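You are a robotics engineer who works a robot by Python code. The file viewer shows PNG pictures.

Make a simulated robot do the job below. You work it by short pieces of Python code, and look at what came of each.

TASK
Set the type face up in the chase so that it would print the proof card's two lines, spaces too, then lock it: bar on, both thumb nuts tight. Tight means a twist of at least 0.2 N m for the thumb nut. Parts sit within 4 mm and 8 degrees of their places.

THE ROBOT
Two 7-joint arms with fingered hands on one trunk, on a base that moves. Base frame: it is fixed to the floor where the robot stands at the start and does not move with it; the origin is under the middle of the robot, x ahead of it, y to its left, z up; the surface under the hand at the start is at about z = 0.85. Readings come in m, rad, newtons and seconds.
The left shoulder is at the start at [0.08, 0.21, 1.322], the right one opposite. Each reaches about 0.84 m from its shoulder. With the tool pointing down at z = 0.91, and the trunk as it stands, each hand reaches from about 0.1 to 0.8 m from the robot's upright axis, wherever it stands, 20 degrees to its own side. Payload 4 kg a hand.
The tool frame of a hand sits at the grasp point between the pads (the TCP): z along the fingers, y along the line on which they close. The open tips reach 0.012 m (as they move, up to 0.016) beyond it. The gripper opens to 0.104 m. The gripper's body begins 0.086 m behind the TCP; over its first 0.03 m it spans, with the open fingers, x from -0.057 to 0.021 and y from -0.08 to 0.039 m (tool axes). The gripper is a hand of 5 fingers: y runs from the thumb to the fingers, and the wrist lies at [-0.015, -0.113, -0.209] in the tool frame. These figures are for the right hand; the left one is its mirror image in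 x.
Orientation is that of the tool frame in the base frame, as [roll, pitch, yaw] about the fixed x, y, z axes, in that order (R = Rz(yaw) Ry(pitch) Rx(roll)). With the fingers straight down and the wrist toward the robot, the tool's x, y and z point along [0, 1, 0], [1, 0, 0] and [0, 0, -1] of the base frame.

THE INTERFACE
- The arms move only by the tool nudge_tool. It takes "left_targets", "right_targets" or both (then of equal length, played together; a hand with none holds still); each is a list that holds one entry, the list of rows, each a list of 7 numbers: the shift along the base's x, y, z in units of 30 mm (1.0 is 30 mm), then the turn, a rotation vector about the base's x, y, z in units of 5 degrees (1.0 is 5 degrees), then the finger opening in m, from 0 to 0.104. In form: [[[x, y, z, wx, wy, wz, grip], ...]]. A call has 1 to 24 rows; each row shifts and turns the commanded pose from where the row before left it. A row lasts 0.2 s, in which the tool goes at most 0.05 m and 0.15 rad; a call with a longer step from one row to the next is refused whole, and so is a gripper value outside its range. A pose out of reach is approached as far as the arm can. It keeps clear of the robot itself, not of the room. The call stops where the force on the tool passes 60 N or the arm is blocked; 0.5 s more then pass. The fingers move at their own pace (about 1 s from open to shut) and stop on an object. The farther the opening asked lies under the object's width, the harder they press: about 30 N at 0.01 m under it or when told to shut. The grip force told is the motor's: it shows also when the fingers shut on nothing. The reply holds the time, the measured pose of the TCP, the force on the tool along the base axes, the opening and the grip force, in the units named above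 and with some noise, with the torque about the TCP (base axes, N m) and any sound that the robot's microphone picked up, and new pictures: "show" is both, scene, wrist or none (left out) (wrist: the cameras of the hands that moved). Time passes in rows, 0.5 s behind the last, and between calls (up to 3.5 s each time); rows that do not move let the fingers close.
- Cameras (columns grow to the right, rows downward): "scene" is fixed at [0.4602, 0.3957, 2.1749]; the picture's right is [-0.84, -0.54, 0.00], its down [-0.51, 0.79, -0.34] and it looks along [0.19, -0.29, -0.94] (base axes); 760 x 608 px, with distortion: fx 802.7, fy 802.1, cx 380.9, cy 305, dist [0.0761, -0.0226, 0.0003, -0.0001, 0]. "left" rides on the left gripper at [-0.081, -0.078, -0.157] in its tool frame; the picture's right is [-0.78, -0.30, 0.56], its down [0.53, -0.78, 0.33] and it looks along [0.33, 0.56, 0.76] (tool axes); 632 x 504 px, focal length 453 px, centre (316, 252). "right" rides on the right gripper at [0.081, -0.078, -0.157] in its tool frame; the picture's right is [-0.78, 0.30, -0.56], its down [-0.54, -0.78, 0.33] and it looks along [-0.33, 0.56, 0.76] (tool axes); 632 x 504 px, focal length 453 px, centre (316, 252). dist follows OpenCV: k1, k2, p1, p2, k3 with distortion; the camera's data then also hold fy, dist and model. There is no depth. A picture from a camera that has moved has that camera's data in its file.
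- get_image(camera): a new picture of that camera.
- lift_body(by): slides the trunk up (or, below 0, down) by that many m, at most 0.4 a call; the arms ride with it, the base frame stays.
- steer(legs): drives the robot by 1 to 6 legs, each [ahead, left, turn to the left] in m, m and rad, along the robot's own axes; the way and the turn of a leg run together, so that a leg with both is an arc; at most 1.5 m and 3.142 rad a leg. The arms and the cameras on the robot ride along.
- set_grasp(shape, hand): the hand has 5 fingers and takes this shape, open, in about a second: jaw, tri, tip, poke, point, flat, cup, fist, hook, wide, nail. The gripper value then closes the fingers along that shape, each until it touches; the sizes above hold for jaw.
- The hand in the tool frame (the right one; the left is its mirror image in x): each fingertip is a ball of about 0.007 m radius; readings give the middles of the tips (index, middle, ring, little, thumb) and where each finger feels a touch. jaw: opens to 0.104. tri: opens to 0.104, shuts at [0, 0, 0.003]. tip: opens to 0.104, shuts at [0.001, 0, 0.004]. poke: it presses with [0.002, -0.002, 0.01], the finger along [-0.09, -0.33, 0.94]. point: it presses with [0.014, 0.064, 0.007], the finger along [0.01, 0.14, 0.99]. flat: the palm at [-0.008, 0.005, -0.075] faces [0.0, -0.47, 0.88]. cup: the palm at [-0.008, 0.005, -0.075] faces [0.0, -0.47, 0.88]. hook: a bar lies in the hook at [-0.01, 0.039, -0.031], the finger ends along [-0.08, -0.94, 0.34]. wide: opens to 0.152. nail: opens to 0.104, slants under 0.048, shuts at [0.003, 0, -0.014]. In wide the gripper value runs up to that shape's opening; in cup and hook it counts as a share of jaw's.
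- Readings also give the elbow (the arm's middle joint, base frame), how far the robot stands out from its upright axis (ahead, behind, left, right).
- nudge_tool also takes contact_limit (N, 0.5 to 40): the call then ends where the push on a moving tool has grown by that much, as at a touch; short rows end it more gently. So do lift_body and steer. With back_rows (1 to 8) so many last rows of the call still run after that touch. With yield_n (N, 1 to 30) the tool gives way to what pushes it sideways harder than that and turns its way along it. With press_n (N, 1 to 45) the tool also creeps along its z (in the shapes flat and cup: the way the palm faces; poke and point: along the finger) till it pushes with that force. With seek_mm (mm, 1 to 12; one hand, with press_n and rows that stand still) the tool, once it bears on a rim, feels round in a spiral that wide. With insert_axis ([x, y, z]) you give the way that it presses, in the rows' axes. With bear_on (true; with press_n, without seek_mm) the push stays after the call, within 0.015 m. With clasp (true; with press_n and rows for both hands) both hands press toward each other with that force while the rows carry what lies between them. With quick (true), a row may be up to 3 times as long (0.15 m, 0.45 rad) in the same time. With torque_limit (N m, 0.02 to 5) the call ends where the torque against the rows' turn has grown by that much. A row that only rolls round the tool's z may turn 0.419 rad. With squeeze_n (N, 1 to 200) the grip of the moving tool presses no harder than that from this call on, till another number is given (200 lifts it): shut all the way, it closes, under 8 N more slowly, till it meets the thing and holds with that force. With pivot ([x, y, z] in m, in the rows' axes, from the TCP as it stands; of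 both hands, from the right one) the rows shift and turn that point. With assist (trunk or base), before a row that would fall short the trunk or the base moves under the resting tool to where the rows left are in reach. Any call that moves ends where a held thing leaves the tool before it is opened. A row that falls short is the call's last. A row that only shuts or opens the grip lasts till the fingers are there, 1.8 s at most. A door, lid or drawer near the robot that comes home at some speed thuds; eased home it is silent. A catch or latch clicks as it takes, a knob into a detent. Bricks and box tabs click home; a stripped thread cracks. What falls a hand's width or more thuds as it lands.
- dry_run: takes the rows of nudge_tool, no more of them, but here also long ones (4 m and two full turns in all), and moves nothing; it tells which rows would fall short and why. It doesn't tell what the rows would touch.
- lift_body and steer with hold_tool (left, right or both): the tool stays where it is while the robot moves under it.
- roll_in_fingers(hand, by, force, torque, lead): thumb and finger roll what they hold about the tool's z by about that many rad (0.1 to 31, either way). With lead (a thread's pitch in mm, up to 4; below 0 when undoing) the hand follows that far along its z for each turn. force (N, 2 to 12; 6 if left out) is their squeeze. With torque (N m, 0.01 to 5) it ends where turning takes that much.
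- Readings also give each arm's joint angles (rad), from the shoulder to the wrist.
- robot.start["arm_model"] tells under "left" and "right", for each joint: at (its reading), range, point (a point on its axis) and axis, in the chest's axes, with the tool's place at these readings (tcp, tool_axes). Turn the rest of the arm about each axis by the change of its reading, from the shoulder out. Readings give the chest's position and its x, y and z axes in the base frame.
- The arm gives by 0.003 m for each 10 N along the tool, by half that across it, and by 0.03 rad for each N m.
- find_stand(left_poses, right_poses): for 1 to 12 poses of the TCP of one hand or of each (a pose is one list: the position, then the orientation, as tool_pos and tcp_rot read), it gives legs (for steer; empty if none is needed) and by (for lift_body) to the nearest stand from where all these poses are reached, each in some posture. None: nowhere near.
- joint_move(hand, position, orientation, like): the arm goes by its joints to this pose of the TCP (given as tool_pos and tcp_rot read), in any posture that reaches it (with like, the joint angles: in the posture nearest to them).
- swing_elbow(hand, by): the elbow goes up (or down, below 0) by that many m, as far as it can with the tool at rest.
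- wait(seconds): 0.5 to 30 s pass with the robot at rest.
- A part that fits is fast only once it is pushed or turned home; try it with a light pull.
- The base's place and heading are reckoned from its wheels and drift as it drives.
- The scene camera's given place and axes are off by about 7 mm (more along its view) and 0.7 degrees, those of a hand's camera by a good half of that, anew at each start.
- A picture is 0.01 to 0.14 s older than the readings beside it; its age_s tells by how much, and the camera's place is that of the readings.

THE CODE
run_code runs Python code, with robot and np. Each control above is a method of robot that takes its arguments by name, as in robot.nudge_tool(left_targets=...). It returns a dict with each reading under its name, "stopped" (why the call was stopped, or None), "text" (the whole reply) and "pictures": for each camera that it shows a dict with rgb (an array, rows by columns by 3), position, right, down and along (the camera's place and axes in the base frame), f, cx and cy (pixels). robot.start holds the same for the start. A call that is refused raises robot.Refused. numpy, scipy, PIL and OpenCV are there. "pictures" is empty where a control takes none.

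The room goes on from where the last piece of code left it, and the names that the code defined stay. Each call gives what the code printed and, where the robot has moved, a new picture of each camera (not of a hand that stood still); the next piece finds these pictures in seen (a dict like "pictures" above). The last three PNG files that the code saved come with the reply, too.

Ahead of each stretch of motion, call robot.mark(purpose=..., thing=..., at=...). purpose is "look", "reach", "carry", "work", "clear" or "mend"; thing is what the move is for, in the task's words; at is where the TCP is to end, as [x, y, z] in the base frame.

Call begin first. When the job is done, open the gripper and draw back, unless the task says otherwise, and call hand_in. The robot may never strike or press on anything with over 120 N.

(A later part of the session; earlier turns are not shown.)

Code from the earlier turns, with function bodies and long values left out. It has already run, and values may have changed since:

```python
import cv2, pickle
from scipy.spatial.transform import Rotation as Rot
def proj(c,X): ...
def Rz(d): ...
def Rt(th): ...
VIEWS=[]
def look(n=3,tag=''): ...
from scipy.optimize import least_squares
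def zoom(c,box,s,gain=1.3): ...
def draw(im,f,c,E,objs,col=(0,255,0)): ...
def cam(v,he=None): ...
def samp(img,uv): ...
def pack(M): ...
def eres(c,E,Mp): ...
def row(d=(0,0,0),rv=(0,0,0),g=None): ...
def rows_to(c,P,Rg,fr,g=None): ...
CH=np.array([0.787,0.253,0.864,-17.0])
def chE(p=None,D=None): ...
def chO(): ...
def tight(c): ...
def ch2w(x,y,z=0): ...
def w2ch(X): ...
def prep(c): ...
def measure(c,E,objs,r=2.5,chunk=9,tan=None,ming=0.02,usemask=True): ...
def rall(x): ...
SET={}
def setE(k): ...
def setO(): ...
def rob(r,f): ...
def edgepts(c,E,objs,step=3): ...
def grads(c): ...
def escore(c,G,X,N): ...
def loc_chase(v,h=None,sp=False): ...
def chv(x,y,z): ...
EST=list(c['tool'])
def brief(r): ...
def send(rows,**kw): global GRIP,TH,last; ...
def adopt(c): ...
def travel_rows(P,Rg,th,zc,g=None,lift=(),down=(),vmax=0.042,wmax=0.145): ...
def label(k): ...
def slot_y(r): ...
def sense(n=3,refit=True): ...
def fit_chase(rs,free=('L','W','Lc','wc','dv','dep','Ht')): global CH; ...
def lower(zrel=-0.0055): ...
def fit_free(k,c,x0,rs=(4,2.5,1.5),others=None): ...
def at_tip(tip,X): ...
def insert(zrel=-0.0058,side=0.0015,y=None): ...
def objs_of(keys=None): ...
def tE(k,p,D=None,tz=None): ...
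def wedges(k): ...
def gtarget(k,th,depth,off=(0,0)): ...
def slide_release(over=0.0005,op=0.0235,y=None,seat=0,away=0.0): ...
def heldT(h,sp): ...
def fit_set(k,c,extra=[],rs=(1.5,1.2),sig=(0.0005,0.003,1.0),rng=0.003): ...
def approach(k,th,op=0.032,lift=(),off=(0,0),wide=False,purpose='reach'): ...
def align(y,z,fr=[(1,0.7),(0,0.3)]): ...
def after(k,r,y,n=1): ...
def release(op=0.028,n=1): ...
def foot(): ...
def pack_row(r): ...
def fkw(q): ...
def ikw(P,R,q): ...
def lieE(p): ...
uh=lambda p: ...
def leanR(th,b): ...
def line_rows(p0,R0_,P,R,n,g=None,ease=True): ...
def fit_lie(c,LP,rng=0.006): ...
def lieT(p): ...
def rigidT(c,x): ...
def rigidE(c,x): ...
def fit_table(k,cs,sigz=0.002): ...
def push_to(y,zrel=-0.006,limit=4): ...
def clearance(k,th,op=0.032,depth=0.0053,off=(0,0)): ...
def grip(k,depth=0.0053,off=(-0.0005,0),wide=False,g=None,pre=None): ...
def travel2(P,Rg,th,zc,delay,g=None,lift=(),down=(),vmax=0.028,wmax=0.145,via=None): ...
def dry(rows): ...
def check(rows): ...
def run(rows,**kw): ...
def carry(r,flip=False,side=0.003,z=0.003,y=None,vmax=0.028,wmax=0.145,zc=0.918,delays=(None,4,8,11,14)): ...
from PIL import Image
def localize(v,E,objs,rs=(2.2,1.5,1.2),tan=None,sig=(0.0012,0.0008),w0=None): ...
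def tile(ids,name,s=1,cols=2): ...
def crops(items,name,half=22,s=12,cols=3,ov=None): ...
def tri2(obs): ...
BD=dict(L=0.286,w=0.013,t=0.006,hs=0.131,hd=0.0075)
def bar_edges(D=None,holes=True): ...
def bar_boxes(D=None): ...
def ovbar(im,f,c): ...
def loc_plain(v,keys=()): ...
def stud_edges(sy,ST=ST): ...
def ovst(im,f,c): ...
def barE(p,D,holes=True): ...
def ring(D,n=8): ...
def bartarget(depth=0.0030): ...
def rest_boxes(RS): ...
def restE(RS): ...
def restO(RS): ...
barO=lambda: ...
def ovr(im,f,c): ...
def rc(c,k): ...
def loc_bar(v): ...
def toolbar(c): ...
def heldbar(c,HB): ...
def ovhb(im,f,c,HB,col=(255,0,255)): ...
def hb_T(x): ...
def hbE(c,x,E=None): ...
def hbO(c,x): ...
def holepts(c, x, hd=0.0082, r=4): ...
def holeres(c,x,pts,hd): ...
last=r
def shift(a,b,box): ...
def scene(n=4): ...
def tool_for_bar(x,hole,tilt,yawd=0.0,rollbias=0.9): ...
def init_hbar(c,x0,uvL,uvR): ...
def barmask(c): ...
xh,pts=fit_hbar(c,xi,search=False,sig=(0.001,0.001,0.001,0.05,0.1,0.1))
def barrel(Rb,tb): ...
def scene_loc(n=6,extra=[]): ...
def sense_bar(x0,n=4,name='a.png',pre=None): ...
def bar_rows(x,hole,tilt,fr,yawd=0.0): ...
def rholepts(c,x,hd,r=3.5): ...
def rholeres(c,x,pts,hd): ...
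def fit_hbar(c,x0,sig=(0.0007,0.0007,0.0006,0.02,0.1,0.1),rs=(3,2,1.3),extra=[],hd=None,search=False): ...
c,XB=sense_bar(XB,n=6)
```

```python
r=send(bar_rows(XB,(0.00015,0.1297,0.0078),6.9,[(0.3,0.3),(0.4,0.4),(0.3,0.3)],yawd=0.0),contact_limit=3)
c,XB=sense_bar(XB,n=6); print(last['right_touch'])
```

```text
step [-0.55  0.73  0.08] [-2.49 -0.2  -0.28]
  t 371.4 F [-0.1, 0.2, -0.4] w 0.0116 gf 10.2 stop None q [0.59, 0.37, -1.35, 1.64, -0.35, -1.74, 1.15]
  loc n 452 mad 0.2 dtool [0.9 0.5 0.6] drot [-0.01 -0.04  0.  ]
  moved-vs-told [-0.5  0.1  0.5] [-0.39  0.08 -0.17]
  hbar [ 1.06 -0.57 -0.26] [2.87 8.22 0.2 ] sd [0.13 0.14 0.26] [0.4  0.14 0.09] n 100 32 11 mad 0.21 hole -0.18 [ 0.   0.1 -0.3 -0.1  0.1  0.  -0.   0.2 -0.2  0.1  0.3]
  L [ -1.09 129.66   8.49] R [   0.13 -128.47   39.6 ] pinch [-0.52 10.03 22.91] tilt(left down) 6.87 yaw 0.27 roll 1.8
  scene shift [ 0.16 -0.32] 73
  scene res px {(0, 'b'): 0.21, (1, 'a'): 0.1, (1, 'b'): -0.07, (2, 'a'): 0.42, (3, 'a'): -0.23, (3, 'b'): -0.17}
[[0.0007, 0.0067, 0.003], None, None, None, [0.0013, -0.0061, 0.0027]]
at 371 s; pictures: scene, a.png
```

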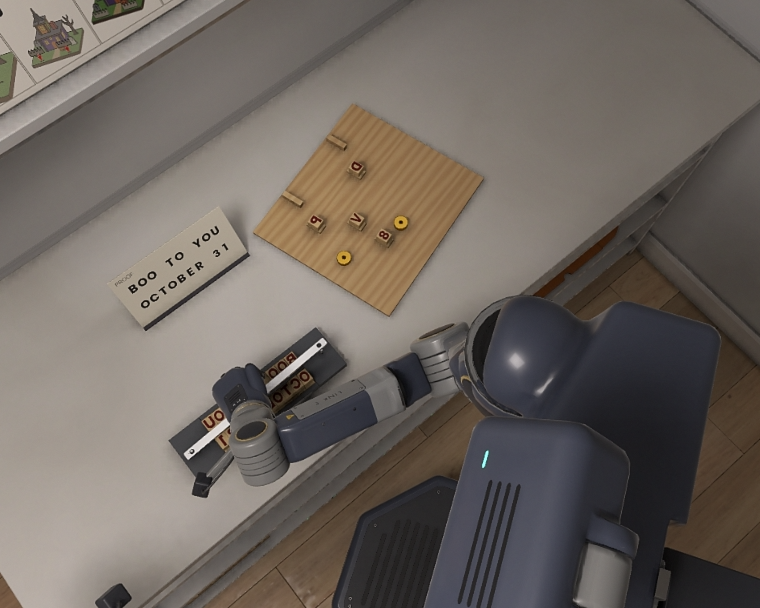

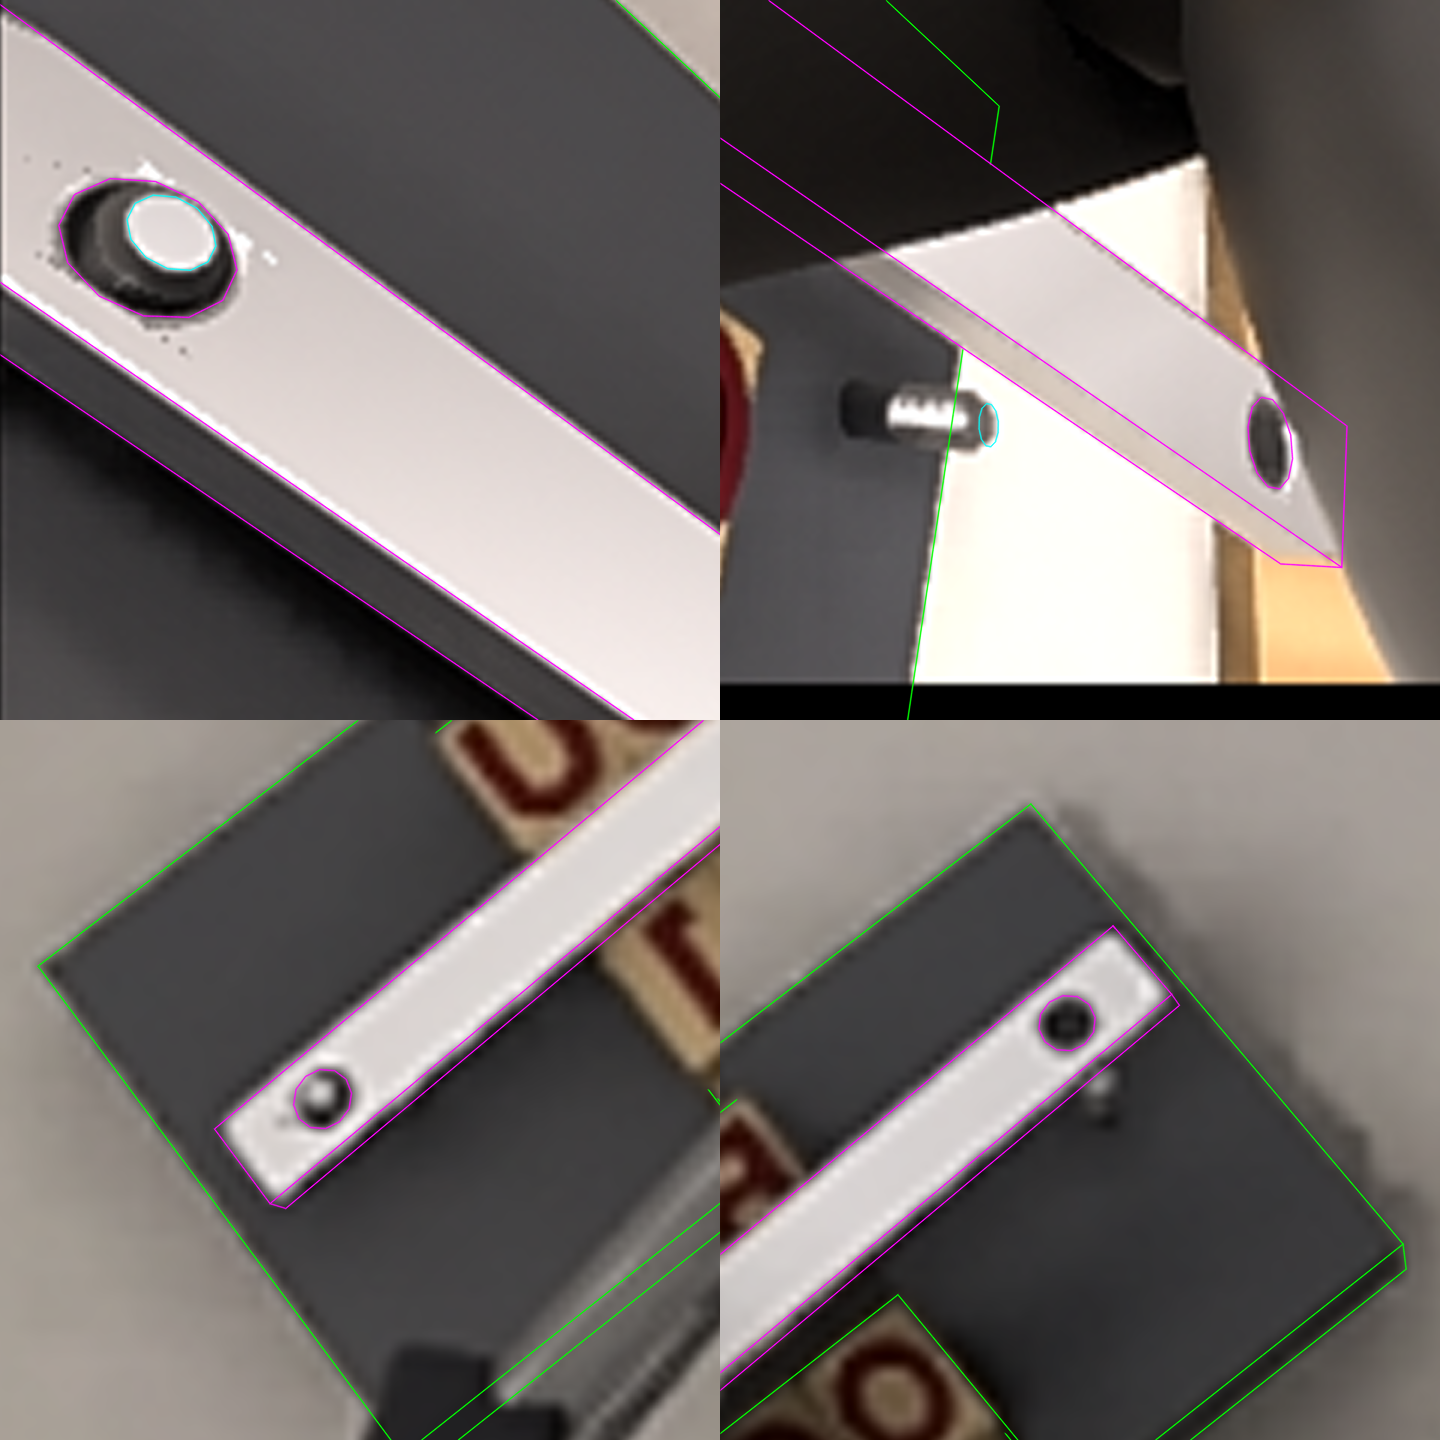

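```python
r=send([row(chv(0.75,0,-0.6),(0,0,np.radians(-0.15)))],contact_limit=3)
c,XB=sense_bar(XB,n=6)
```

```text
t 372.0 F [0.2, -0.2, 1.1] w 0.0116 gf 9.6 stop None q [0.58, 0.37, -1.35, 1.63, -0.35, -1.74, 1.15]
  loc n 461 mad 0.21 dtool [ 0.1 -0.2  0.3] drot [-0.03 -0.03  0.05]
  moved-vs-told [0.2 0.4 0.1] [0.05 0.   0.11]
  hbar [ 0.76 -0.63 -0.35] [ 2.77  8.32 -0.26] sd [0.13 0.14 0.26] [0.39 0.13 0.09] n 96 31 10 mad 0.23 hole -0.11 [-0.6  0.3  0.1  0.1 -0.2  0.1  0.3 -0.1  0.   0.3]
  L [ -1.2  129.87   8.46] R [   1.95 -128.32   38.91] pinch [ 0.26 10.21 22.57] tilt(left down) 6.72 yaw 0.7 roll 1.8
  scene shift [ 0.13 -0.33] 71
  scene res px {(0, 'b'): 0.3, (1, 'a'): 0.1, (1, 'b'): -0.08, (2, 'b'): 0.32, (3, 'a'): -0.2, (3, 'b'): -0.2}
at 372 s; pictures: scene, a.png
```

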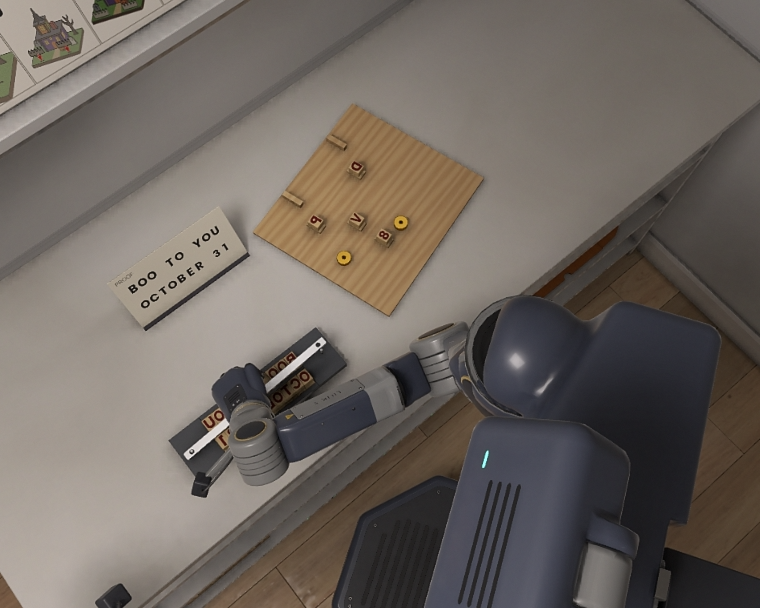

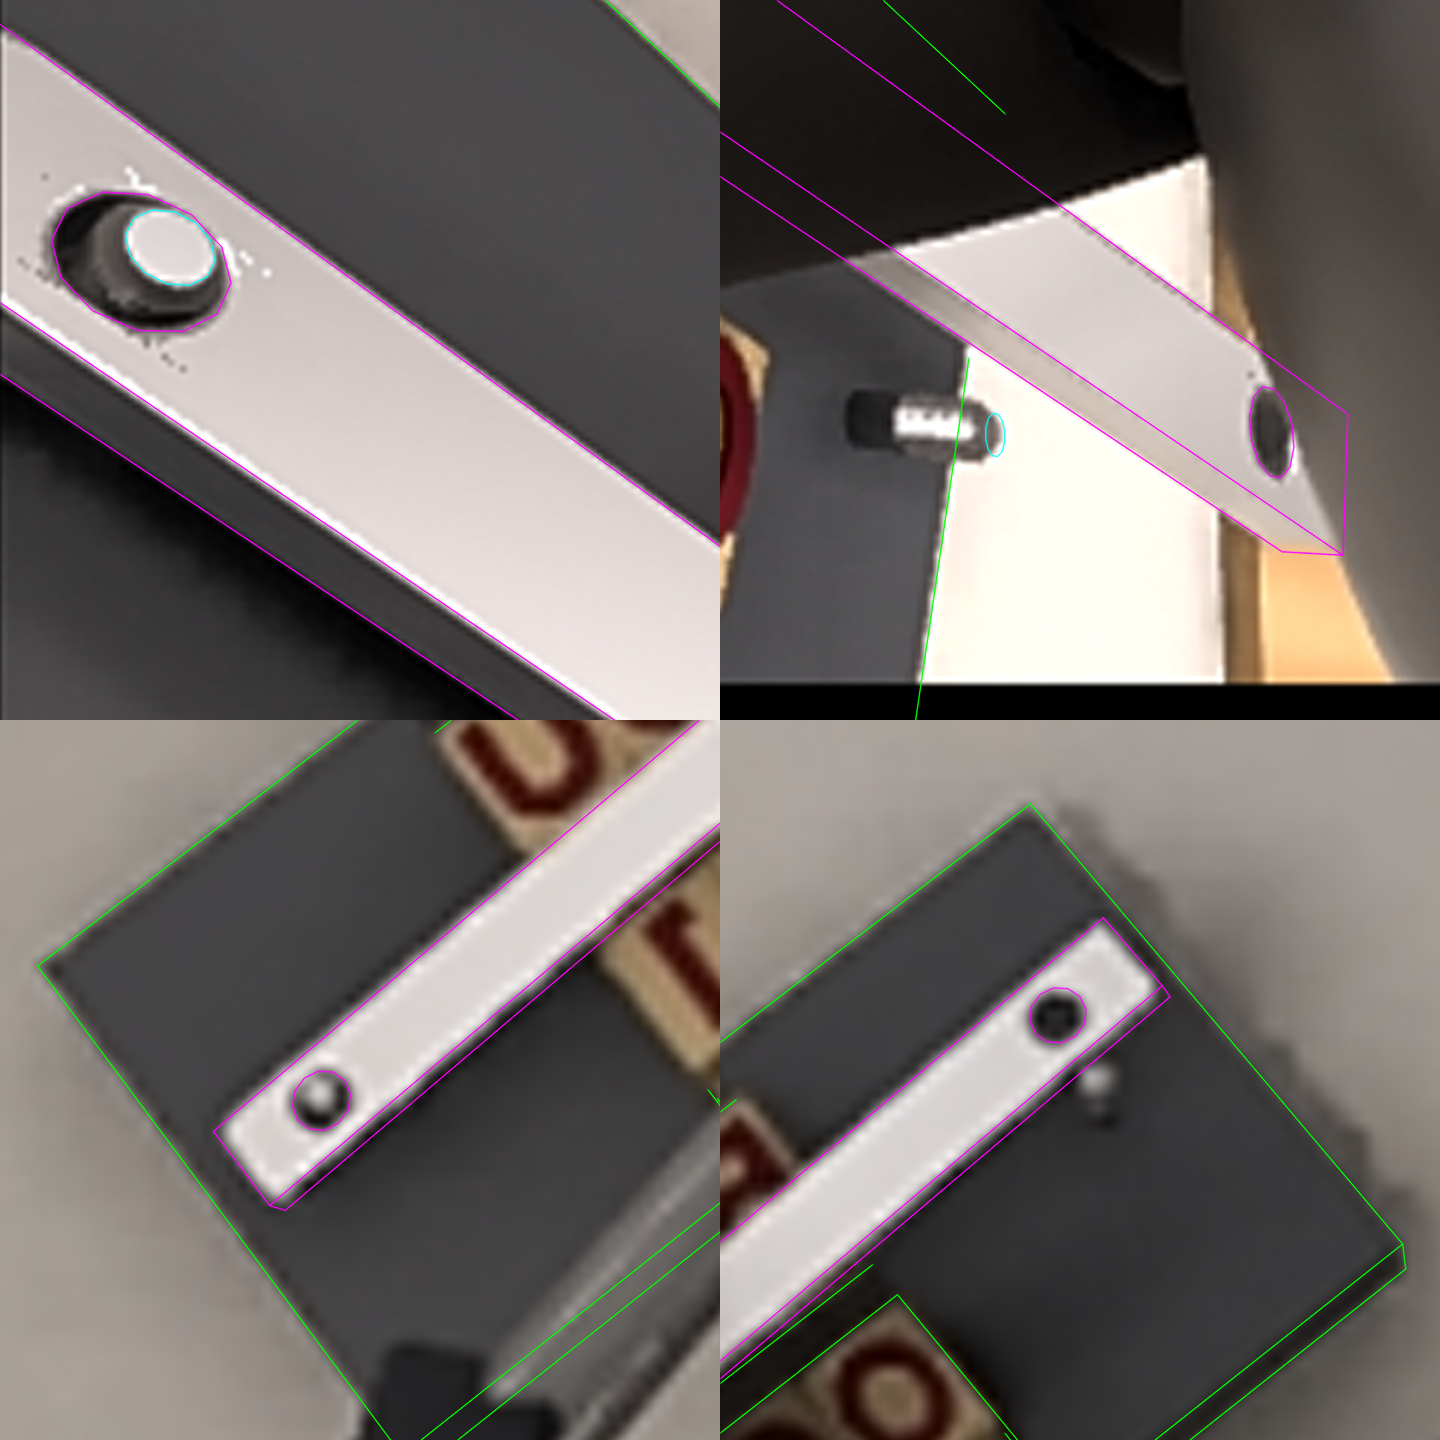

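```python
r=send(bar_rows(XB,(0.0001,0.1298,0.0102),5.8,[(0.5,0.5),(0.5,0.5)],yawd=0.0),contact_limit=3)
c,XB=sense_bar(XB,n=6)
```

```text
step [-0.36 -0.4  -0.19] [ 0.93 -0.64 -0.72]
  t 372.8 F [0.1, 0.6, 1.1] w 0.0115 gf 10.3 stop None q [0.59, 0.36, -1.35, 1.64, -0.36, -1.74, 1.17]
  loc n 447 mad 0.19 dtool [1.4 0.8 0.9] drot [-0.01 -0.05  0.03]
  moved-vs-told [-0.2  0.1  0.2] [-0.11  0.27 -0.33]
  hbar [ 0.96 -0.3  -0.08] [ 3.41  8.13 -0.31] sd [0.13 0.14 0.27] [0.38 0.14 0.09] n 104 32 10 mad 0.18 hole -0.16 [ 0.2 -0.2 -0.1 -0.1 -0.1  0.2 -0.  -0.2  0.2  0.3]
  L [  0.79 129.8    9.35] R [  -0.95 -128.69   37.28] pinch [-0.02 10.   22.3 ] tilt(left down) 6.17 yaw -0.39 roll 2.0
  scene shift [ 0.17 -0.32] 77
  scene res px {(0, 'a'): 0.22, (1, 'a'): 0.06, (1, 'b'): -0.0, (2, 'b'): 0.41, (3, 'a'): -0.29, (3, 'b'): -0.18}
at 373 s; pictures: scene, a.png
```

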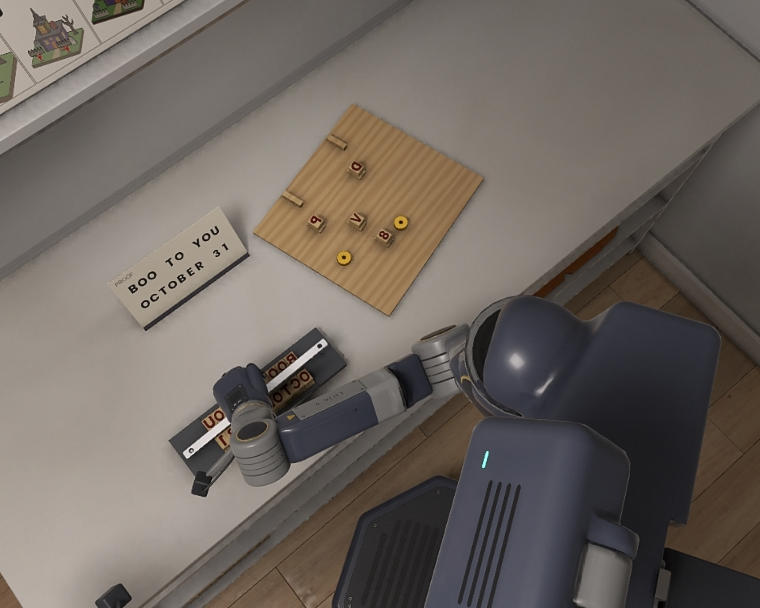

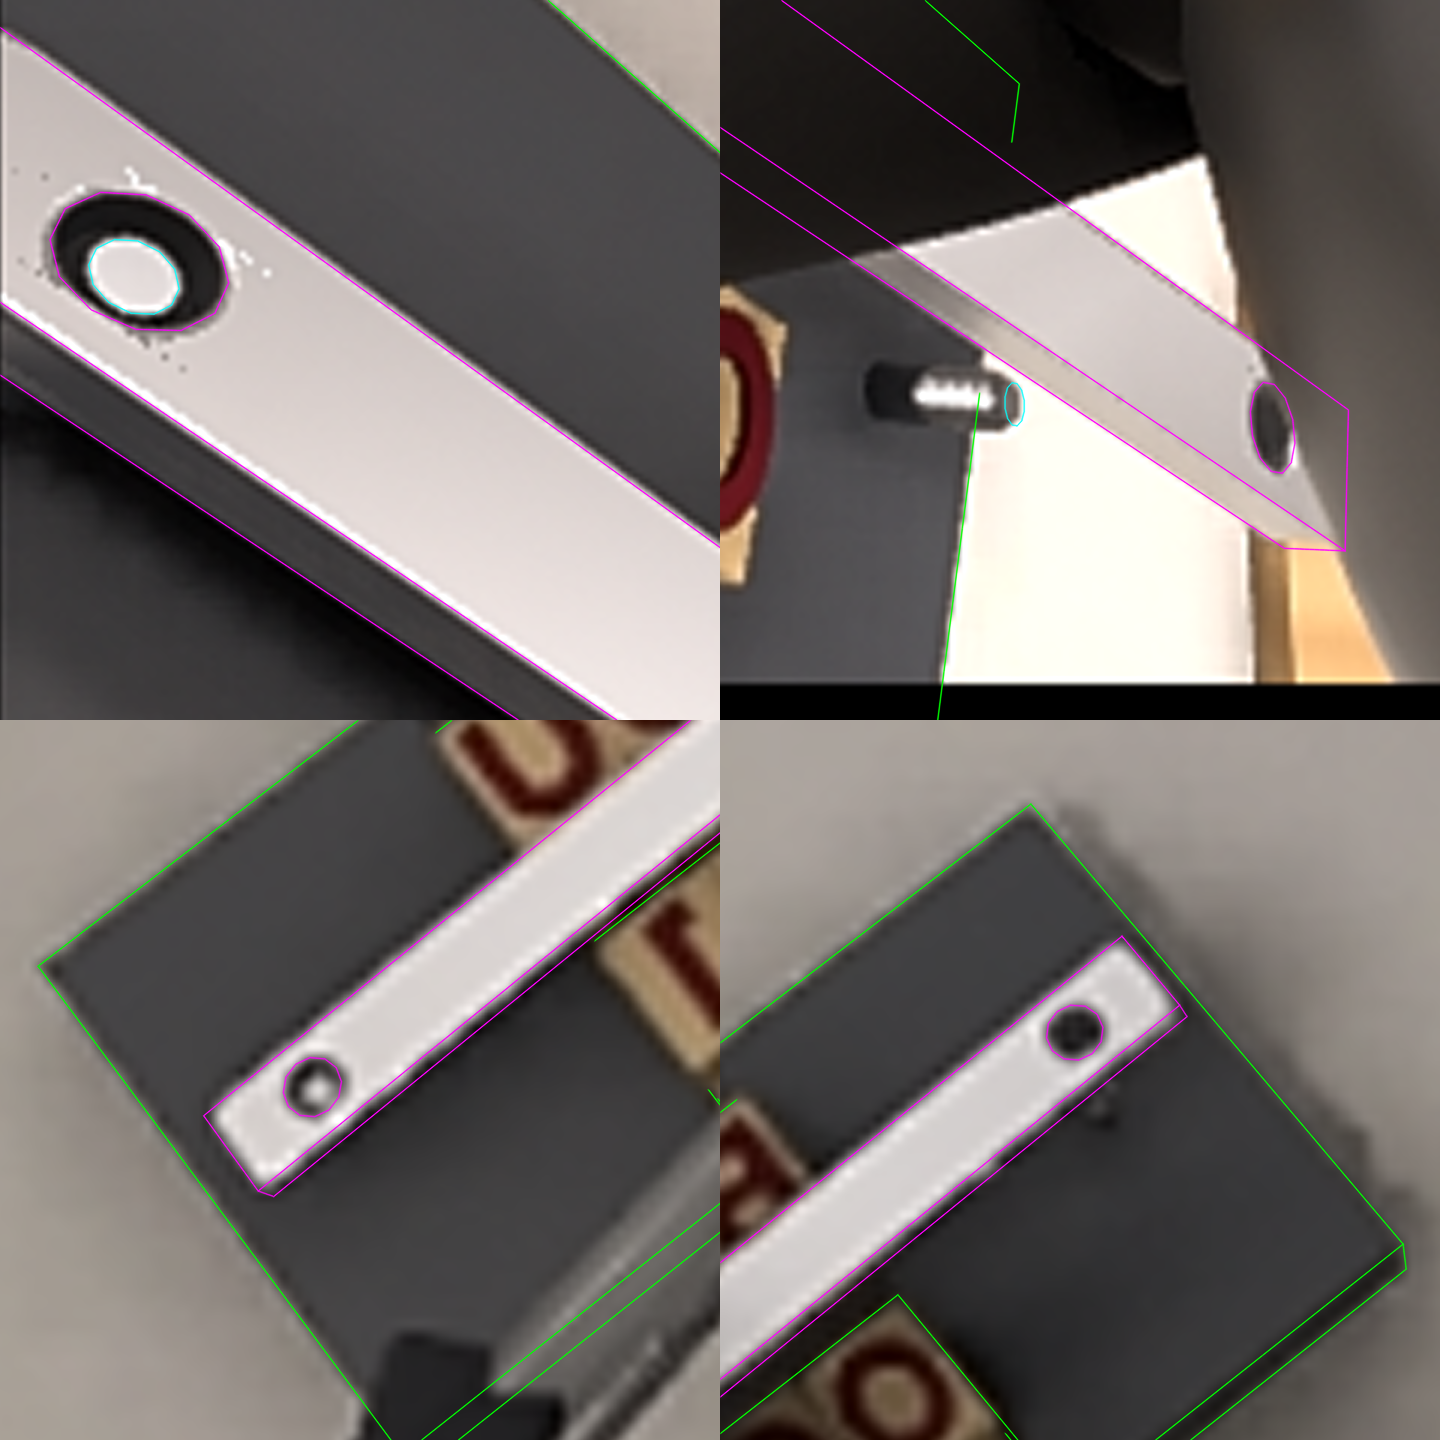

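```python
robot.mark(purpose='clear',thing='bar',at=(EST[0]+[0,0,0.012]).round(4).tolist())
r=send([row(g=0.019),row((0,0,0.004),g=0.019),row((0,0,0.008),g=0.019)])
v=look(4,'afterbar'); BAR=np.r_[ch2w(0,0,0.0062),CH[3]]
c=localize(v,np.concatenate([chE()]+[setE(k) for k in SET]),chO()+setO()+barO()); adopt(c)
ob=chO()+setO()+barO()
im,f=zoom(c,(0,90,520,504),3,1.2); Image.fromarray(im).save('b.png'); draw(im,f,c,chE(),ob); draw(im,f,c,barE(BAR,BD),ob,(255,0,255))
for k in SET: draw(im,f,c,setE(k),ob,(0,255,255))
Image.fromarray(im).save('a.png')
```

```text
t 374.5 F [-0.2, 0.3, -0.2] w 0.0198 gf 0.0 stop None q [0.58, 0.37, -1.33, 1.66, -0.36, -1.77, 1.15]
  loc n 467 mad 0.19 dtool [-0.3  0.7 -0.4] drot [ 0.01 -0.02 -0.07]
  moved-vs-told [-0.  -0.3 -0.6] [-0.08 -0.14  0.09]
at 375 s; pictures: scene, right, b.png, a.png
```

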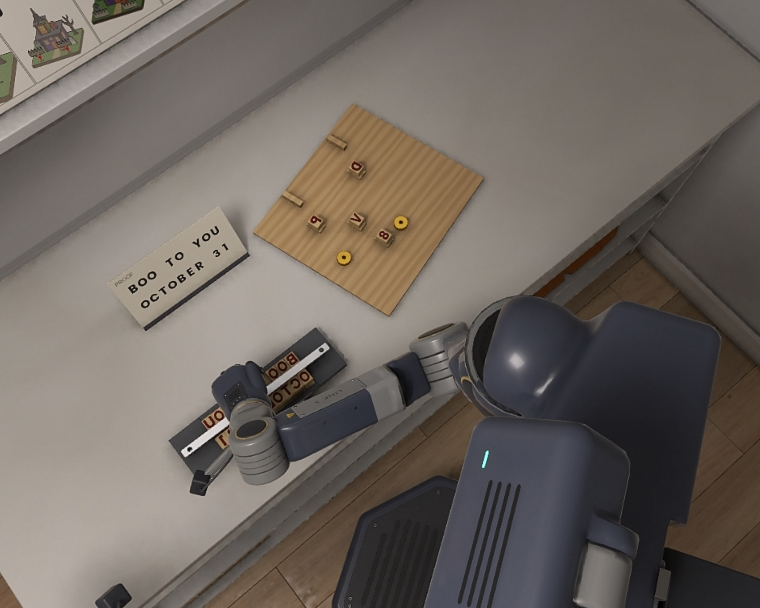

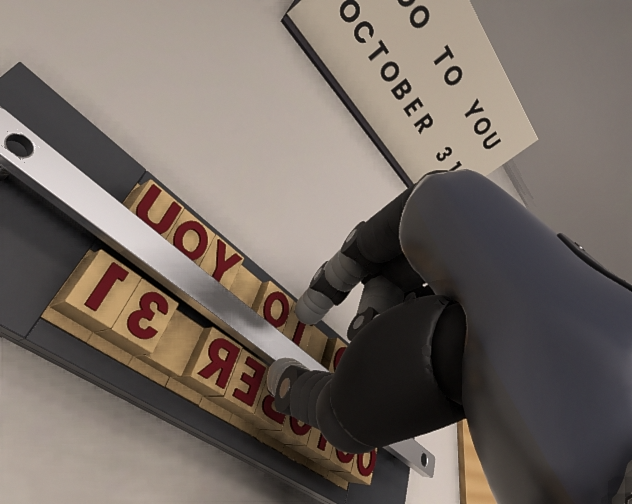

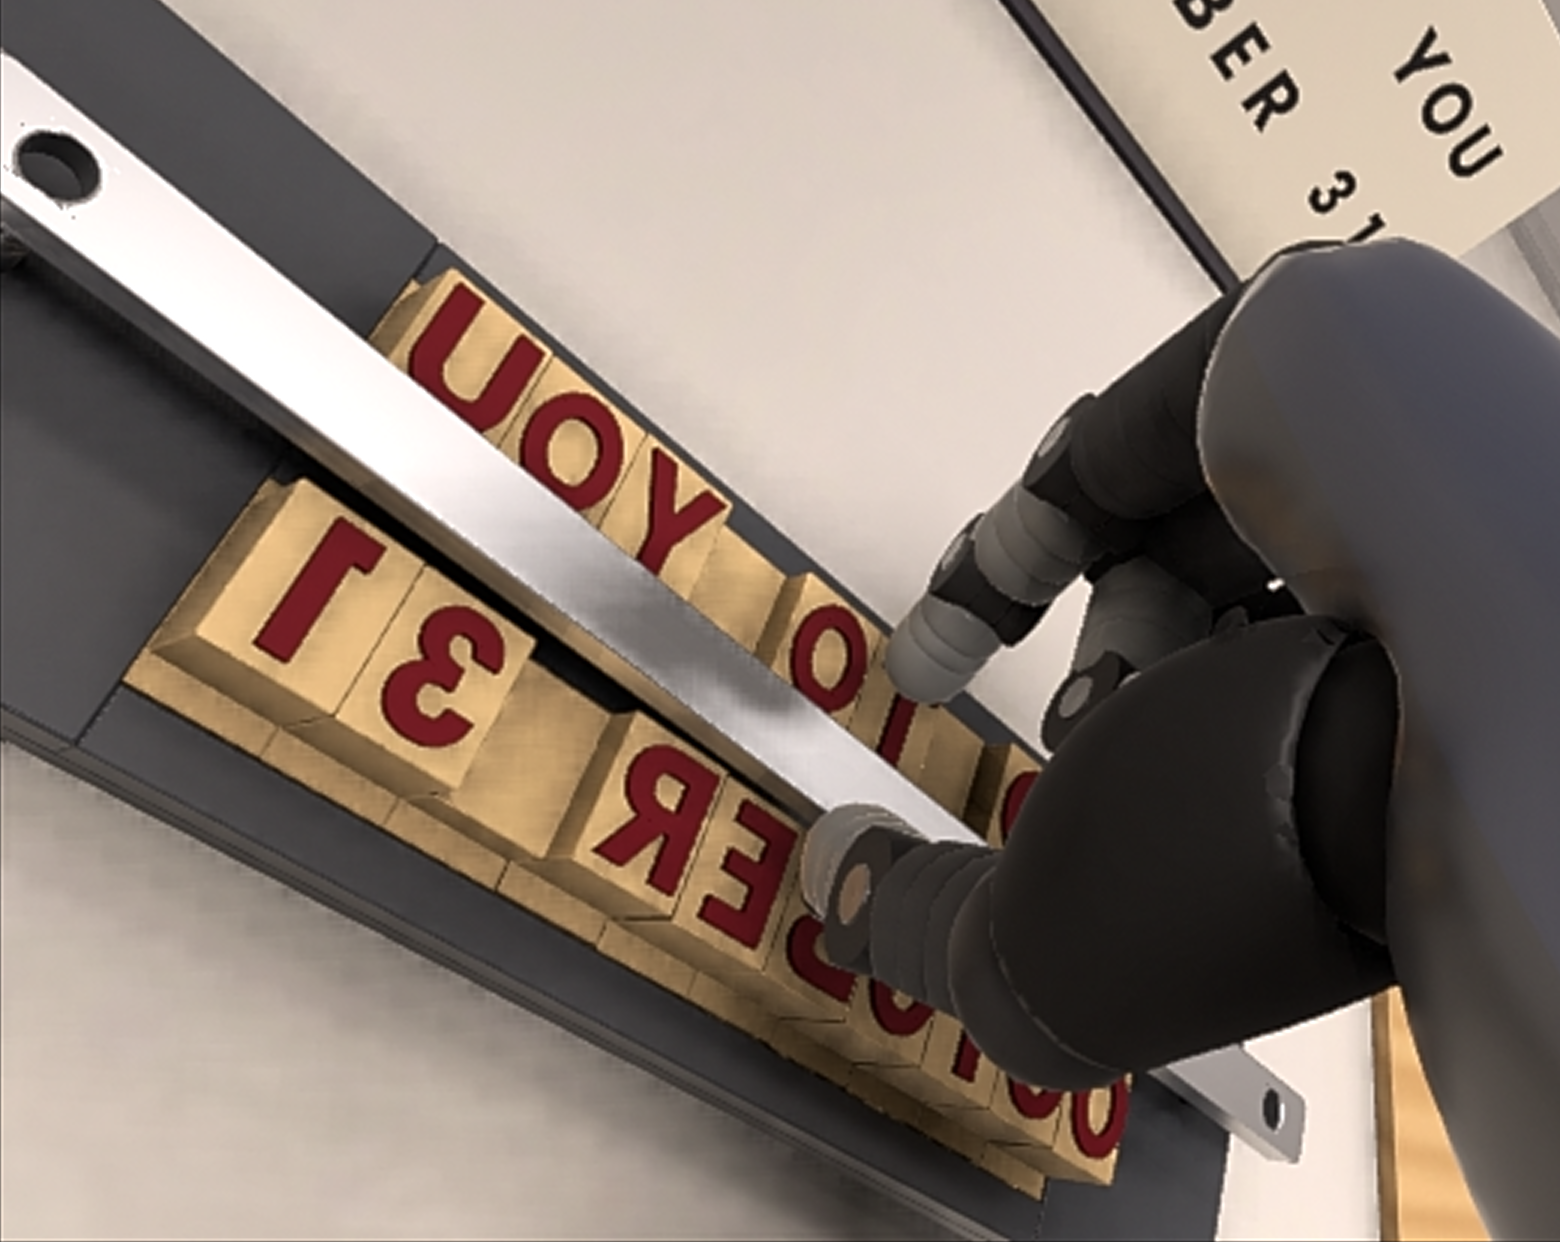

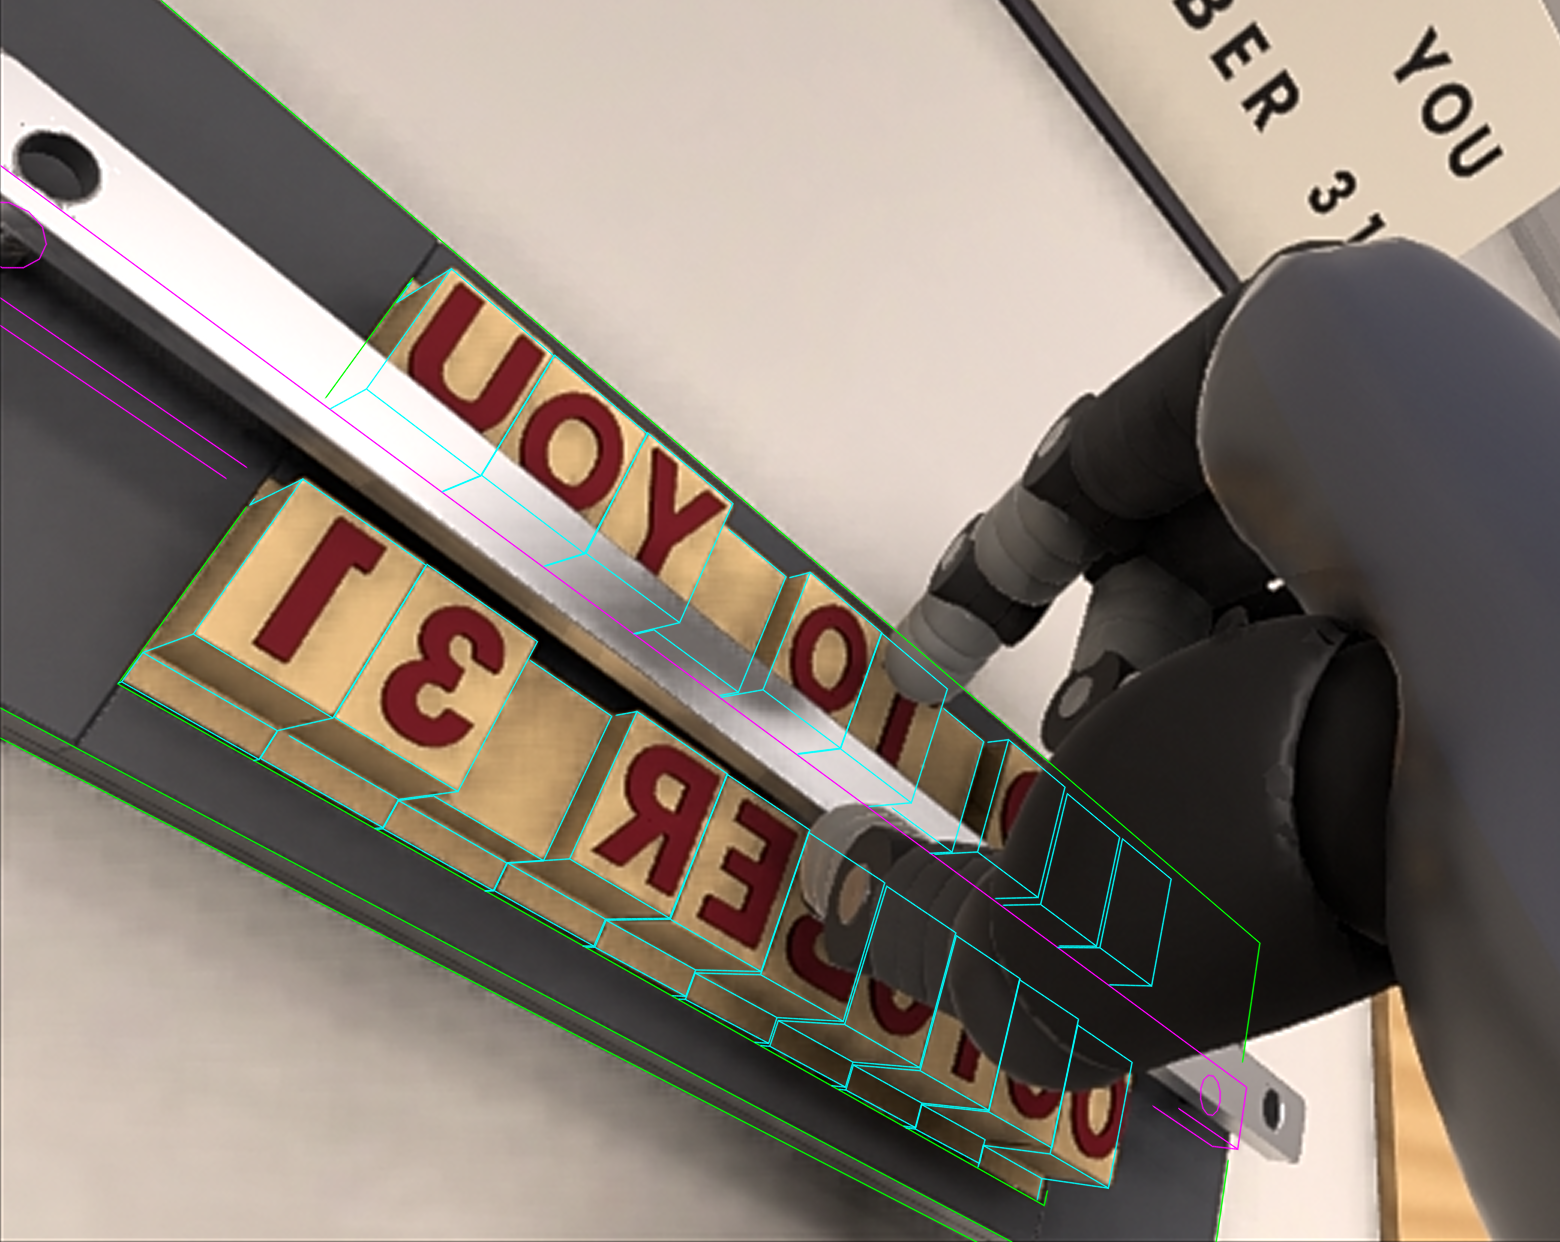

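```python
def fb_T(x):
    # x: bar's lower centre in chase axes, then rotvec in chase axes
    R=Rz(CH[3])@Rot.from_rotvec(x[3:]).as_matrix(); return R,ch2w(*x[:3])+R@np.array([0,0,BD['t']])
def fb2h(c,x):
    R,t=fb_T(x); p,Rt_=c['tool']; Rb=Rt_.T@R; tb=Rt_.T@(t-p); R0=np.array([[0,1,0],[1,0,0],[0,0,-1.]])
    return np.r_[tb+Rb@[0,0.0095,0],Rot.from_matrix(Rb@R0.T).as_rotvec()]
def fbE(x,holes=False): R,t=fb_T(x); return bar_edges(BD,holes)@R.T+t
def fbO(x): R,t=fb_T(x); return [(R,t,bar_boxes())]
def ringpts(c,x,sy,r,half=False):
    R,t=fb_T(x); hd=BD['hd']; C=np.ravel(proj(c,t+R@[0,sy*0.13,0])); out=[]; H,W=c['lum'].shape
    for a in np.linspace(0,2*np.pi,28,endpoint=False):
        uv=np.ravel(proj(c,t+R@[hd/2*np.cos(a),sy*0.13+hd/2*np.sin(a),0])); n=(uv-C)/np.linalg.norm(uv-C); o=np.arange(-r,r+.01,.25); G=uv+o[:,None]*n
        if G[:,0].min()<1.5 or G[:,0].max()>W-2 or G[:,1].min()<1.5 or G[:,1].max()>H-2 or c['hm'][int(uv[1]),int(uv[0])]: continue
        l=samp(c['lum'],G[None])[0]; ref=np.median(l[-6:]); l=np.minimum(l/ref,1.05); g=l[4:]-l[:-4]; i=int(np.argmax(g*np.exp(-o[2:-2]**2/(2*r*r))))
        if g[i]>0.15: out.append(G[i+2])
    return np.array(out).reshape(-1,2)
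def ringres(c,x,sy,pts):
    if len(pts)==0: return np.zeros(0)
    R,t=fb_T(x); hd=BD['hd']; a=np.linspace(0,2*np.pi,160,endpoint=False); uv=proj(c,t+np.c_[hd/2*np.cos(a),sy*0.13+hd/2*np.sin(a),0*a]@R.T)
    d=pts[:,None]-uv[None]; i=np.linalg.norm(d,axis=2).argmin(1); tg=uv[(i+1)%160]-uv[i-1]; tg/=np.linalg.norm(tg,axis=1)[:,None]; dd=d[np.arange(len(pts)),i]
    return dd[:,0]*tg[:,1]-dd[:,1]*tg[:,0]
def openmask(c):
    d=tight(c); m=d['hm'].copy(); cv2.fillPoly(m,[np.array([(383,450),(462,425),(474,455),(486,500),(380,500)])],0); d['hm']=m; return d
def fit_fbar(c,x0,s=None,rs=(3,2,1.3),sig=(0.003,0.003,0.003,0.05,0.03,0.05),smask=None):
    c=openmask(c); x=np.array(x0,float); oth=chO()+setO()
    for r in rs:
        M=pack(measure(c,fbE(x),fbO(x)+oth,r,chunk=10)); P={sy:ringpts(c,x,sy,r+1.5) for sy in(1,-1)}; Ms=None
        if s is not None:
            m=[q for q in measure(s,fbE(x),fbO(x)+oth,min(r,1.5),chunk=8,ming=0.25) if q[0] in(0,1,2,3) and (smask is None or smask(q[2]))]
            Ms=pack(m) if len(m)>3 else None
        def f(y):
            out=[rob(eres(c,fbE(y),M)/0.45,r/1.4)]+[rob(ringres(c,y,sy,P[sy])/0.5,r) for sy in(1,-1)]+[(y-x0)/np.array(sig)]
            if Ms is not None: out.append(rob(eres(s,fbE(y),Ms)/0.35,2))
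            return np.concatenate(out)
        so=least_squares(f,x+1e-6,x_scale=[1e-3]*3+[.01]*3); x=so.x
    print('  fbar n',len(M[0]),[len(p) for p in P.values()],0 if Ms is None else len(Ms[0]),'mad',round(np.median(np.abs(eres(c,fbE(x),M))),2)); barrel(*fb_T(x)); return x
def show_fbar(c,x,s=None,name='a.png'):
    ob=chO()+setO()+fbO(x); ims=[]; R,t=fb_T(x)
    for cc,half,sc_,g in((c,60,6,1.2),)+(((s,30,12,1.0),) if s is not None else ()):
        for sy in(1,-1):
            u,v=np.ravel(proj(cc,t+R@[0,sy*0.125,0])).clip(-200,900).astype(int); u=max(u,half-20)
            im,f=zoom(cc,(u-half,v-half,u+half,v+half),sc_,g); draw(im,f,cc,chE(),ob); draw(im,f,cc,fbE(x,True),ob,(255,0,255)); draw(im,f,cc,stud_edges(sy,dict(y=0.1302,h=0.0157,r=0.002))[12:],[],(0,255,255)); ims.append(im)
    Image.fromarray(np.vstack([np.hstack(ims[i:i+2]) for i in range(0,len(ims),2)])).save(name)
def init_fbar(c,x0,obs):
    def f(x):
        R,t=fb_T(x); return np.concatenate([np.ravel(proj(cc,t+R@[0,sy*0.13,0]))-np.array(uv) for cc,sy,uv in obs]+[(x-x0)/np.array([.01,.01,.003,.02,.01,.1])])
    return least_squares(f,np.array(x0)+1e-5,x_scale=[1e-3]*3+[.01]*3).x
x0=np.array([0,0,0.0152,0,0,0.]); xi=init_fbar(c,x0,[(c,1,(19.0,145.3)),(c,-1,(424.7,459.5))]); barrel(*fb_T(xi))
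c=localize(VIEWS[-1],np.concatenate([chE()]+[setE(k) for k in SET]),chO()+setO()+fbO(xi)); adopt(c)
s=scene_loc(6,fbO(xi)); FB=fit_fbar(c,xi,s,smask=lambda uv:uv[0]<222 or uv[0]>275); show_fbar(c,FB,s)
```

```text
L [  2.3  130.65  15.38] R [  -1.99 -129.32   15.91] pinch [ 0.31 10.16 15.63] tilt(left down) 0.12 yaw -0.95 roll -0.0
  loc n 461 mad 0.2 dtool [-0.3  0.7 -0.4] drot [ 0.01 -0.02 -0.07]
  moved-vs-told [0. 0. 0.] [-0.  0.  0.]
  scene shift [ 0.13 -0.31] 68
  fbar n 101 [28, 28] 27 mad 0.17
  L [  1.94 130.69  16.43] R [  -1.97 -129.28   15.13] pinch [ 0.13 10.21 15.82] tilt(left down) -0.29 yaw -0.86 roll 0.4
at 375 s; pictures: a.png
```

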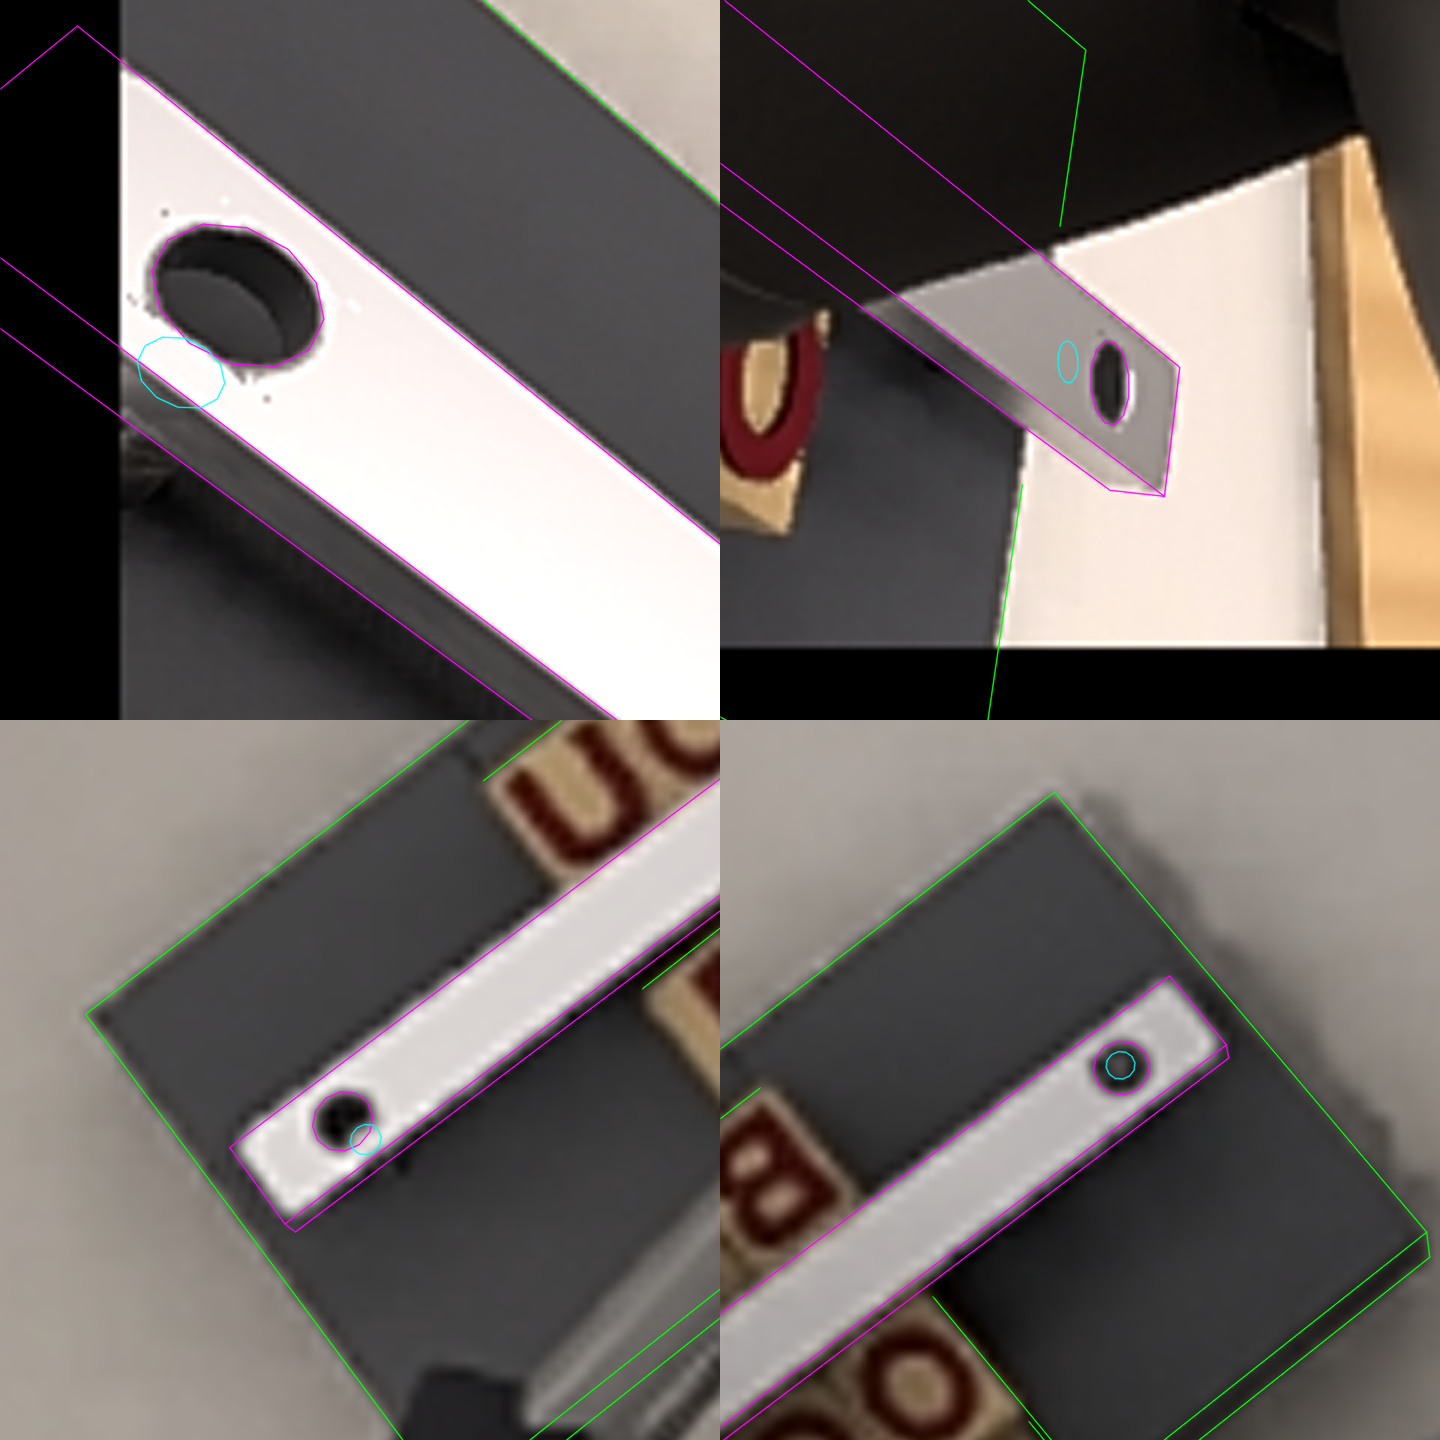

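```python
def loc_fbar(v,x): return localize(v,np.concatenate([chE()]+[setE(k) for k in SET]),chO()+setO()+fbO(x))
R=Rt(CH[3]); IDX=np.array([0.0005,0.0193,0.0044]); THB=np.array([0,-0.0201,0.0031])
def idx_at(x,y,z): return ch2w(x,y,z)-R@IDX
Pend=idx_at(0.0003+0.0064+0.007,0.112,0.0188); robot.mark(purpose='mend',thing='bar',at=Pend.round(4).tolist())
Ph=idx_at(0.0018+0.0064+0.007+0.003,0.112,0.0345)
rows=rows_to({'tool':EST},Ph,R,[(0.08,0.3),(0.2,0.4),(0.24,0.3),(0.24,0),(0.17,0),(0.07,0)],g=0.0242)
print(w2ch(EST[0]),w2ch(Ph)); run(rows)
v=look(3,'mendbarL'); c=loc_fbar(v,FB); adopt(c); print(w2ch(EST[0]+EST[1]@IDX)*1000,last['right_fingertips'][0])
ob=chO()+setO()+fbO(FB); im,f=zoom(c,(100,180,420,480),4,1.3); draw(im,f,c,chE(),ob); draw(im,f,c,fbE(FB,True),ob,(255,0,255)); Image.fromarray(im).save('a.png')
```

```text
[0.00055658 0.00947242 0.03998524] [-0.0011  0.1115  0.0389]
  t 376.2 F [0.4, 0.3, -0.1] w 0.0255 gf 0.1 stop None q [0.26, 0.5, -1.13, 1.51, -0.19, -1.62, 1.4]
  loc n 150 mad 0.14 dtool [ 0.9  0.  -1.1] drot [ 0.01 -0.01  0.  ]
  moved-vs-told [ 1.   0.3 -0.1] [ 0.06 -0.11 -0.22]
[ 19.04420689 112.51345301  34.45928334] [-0.0004, 0.0193, 0.0046]
at 376 s; pictures: scene, right, a.png
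```

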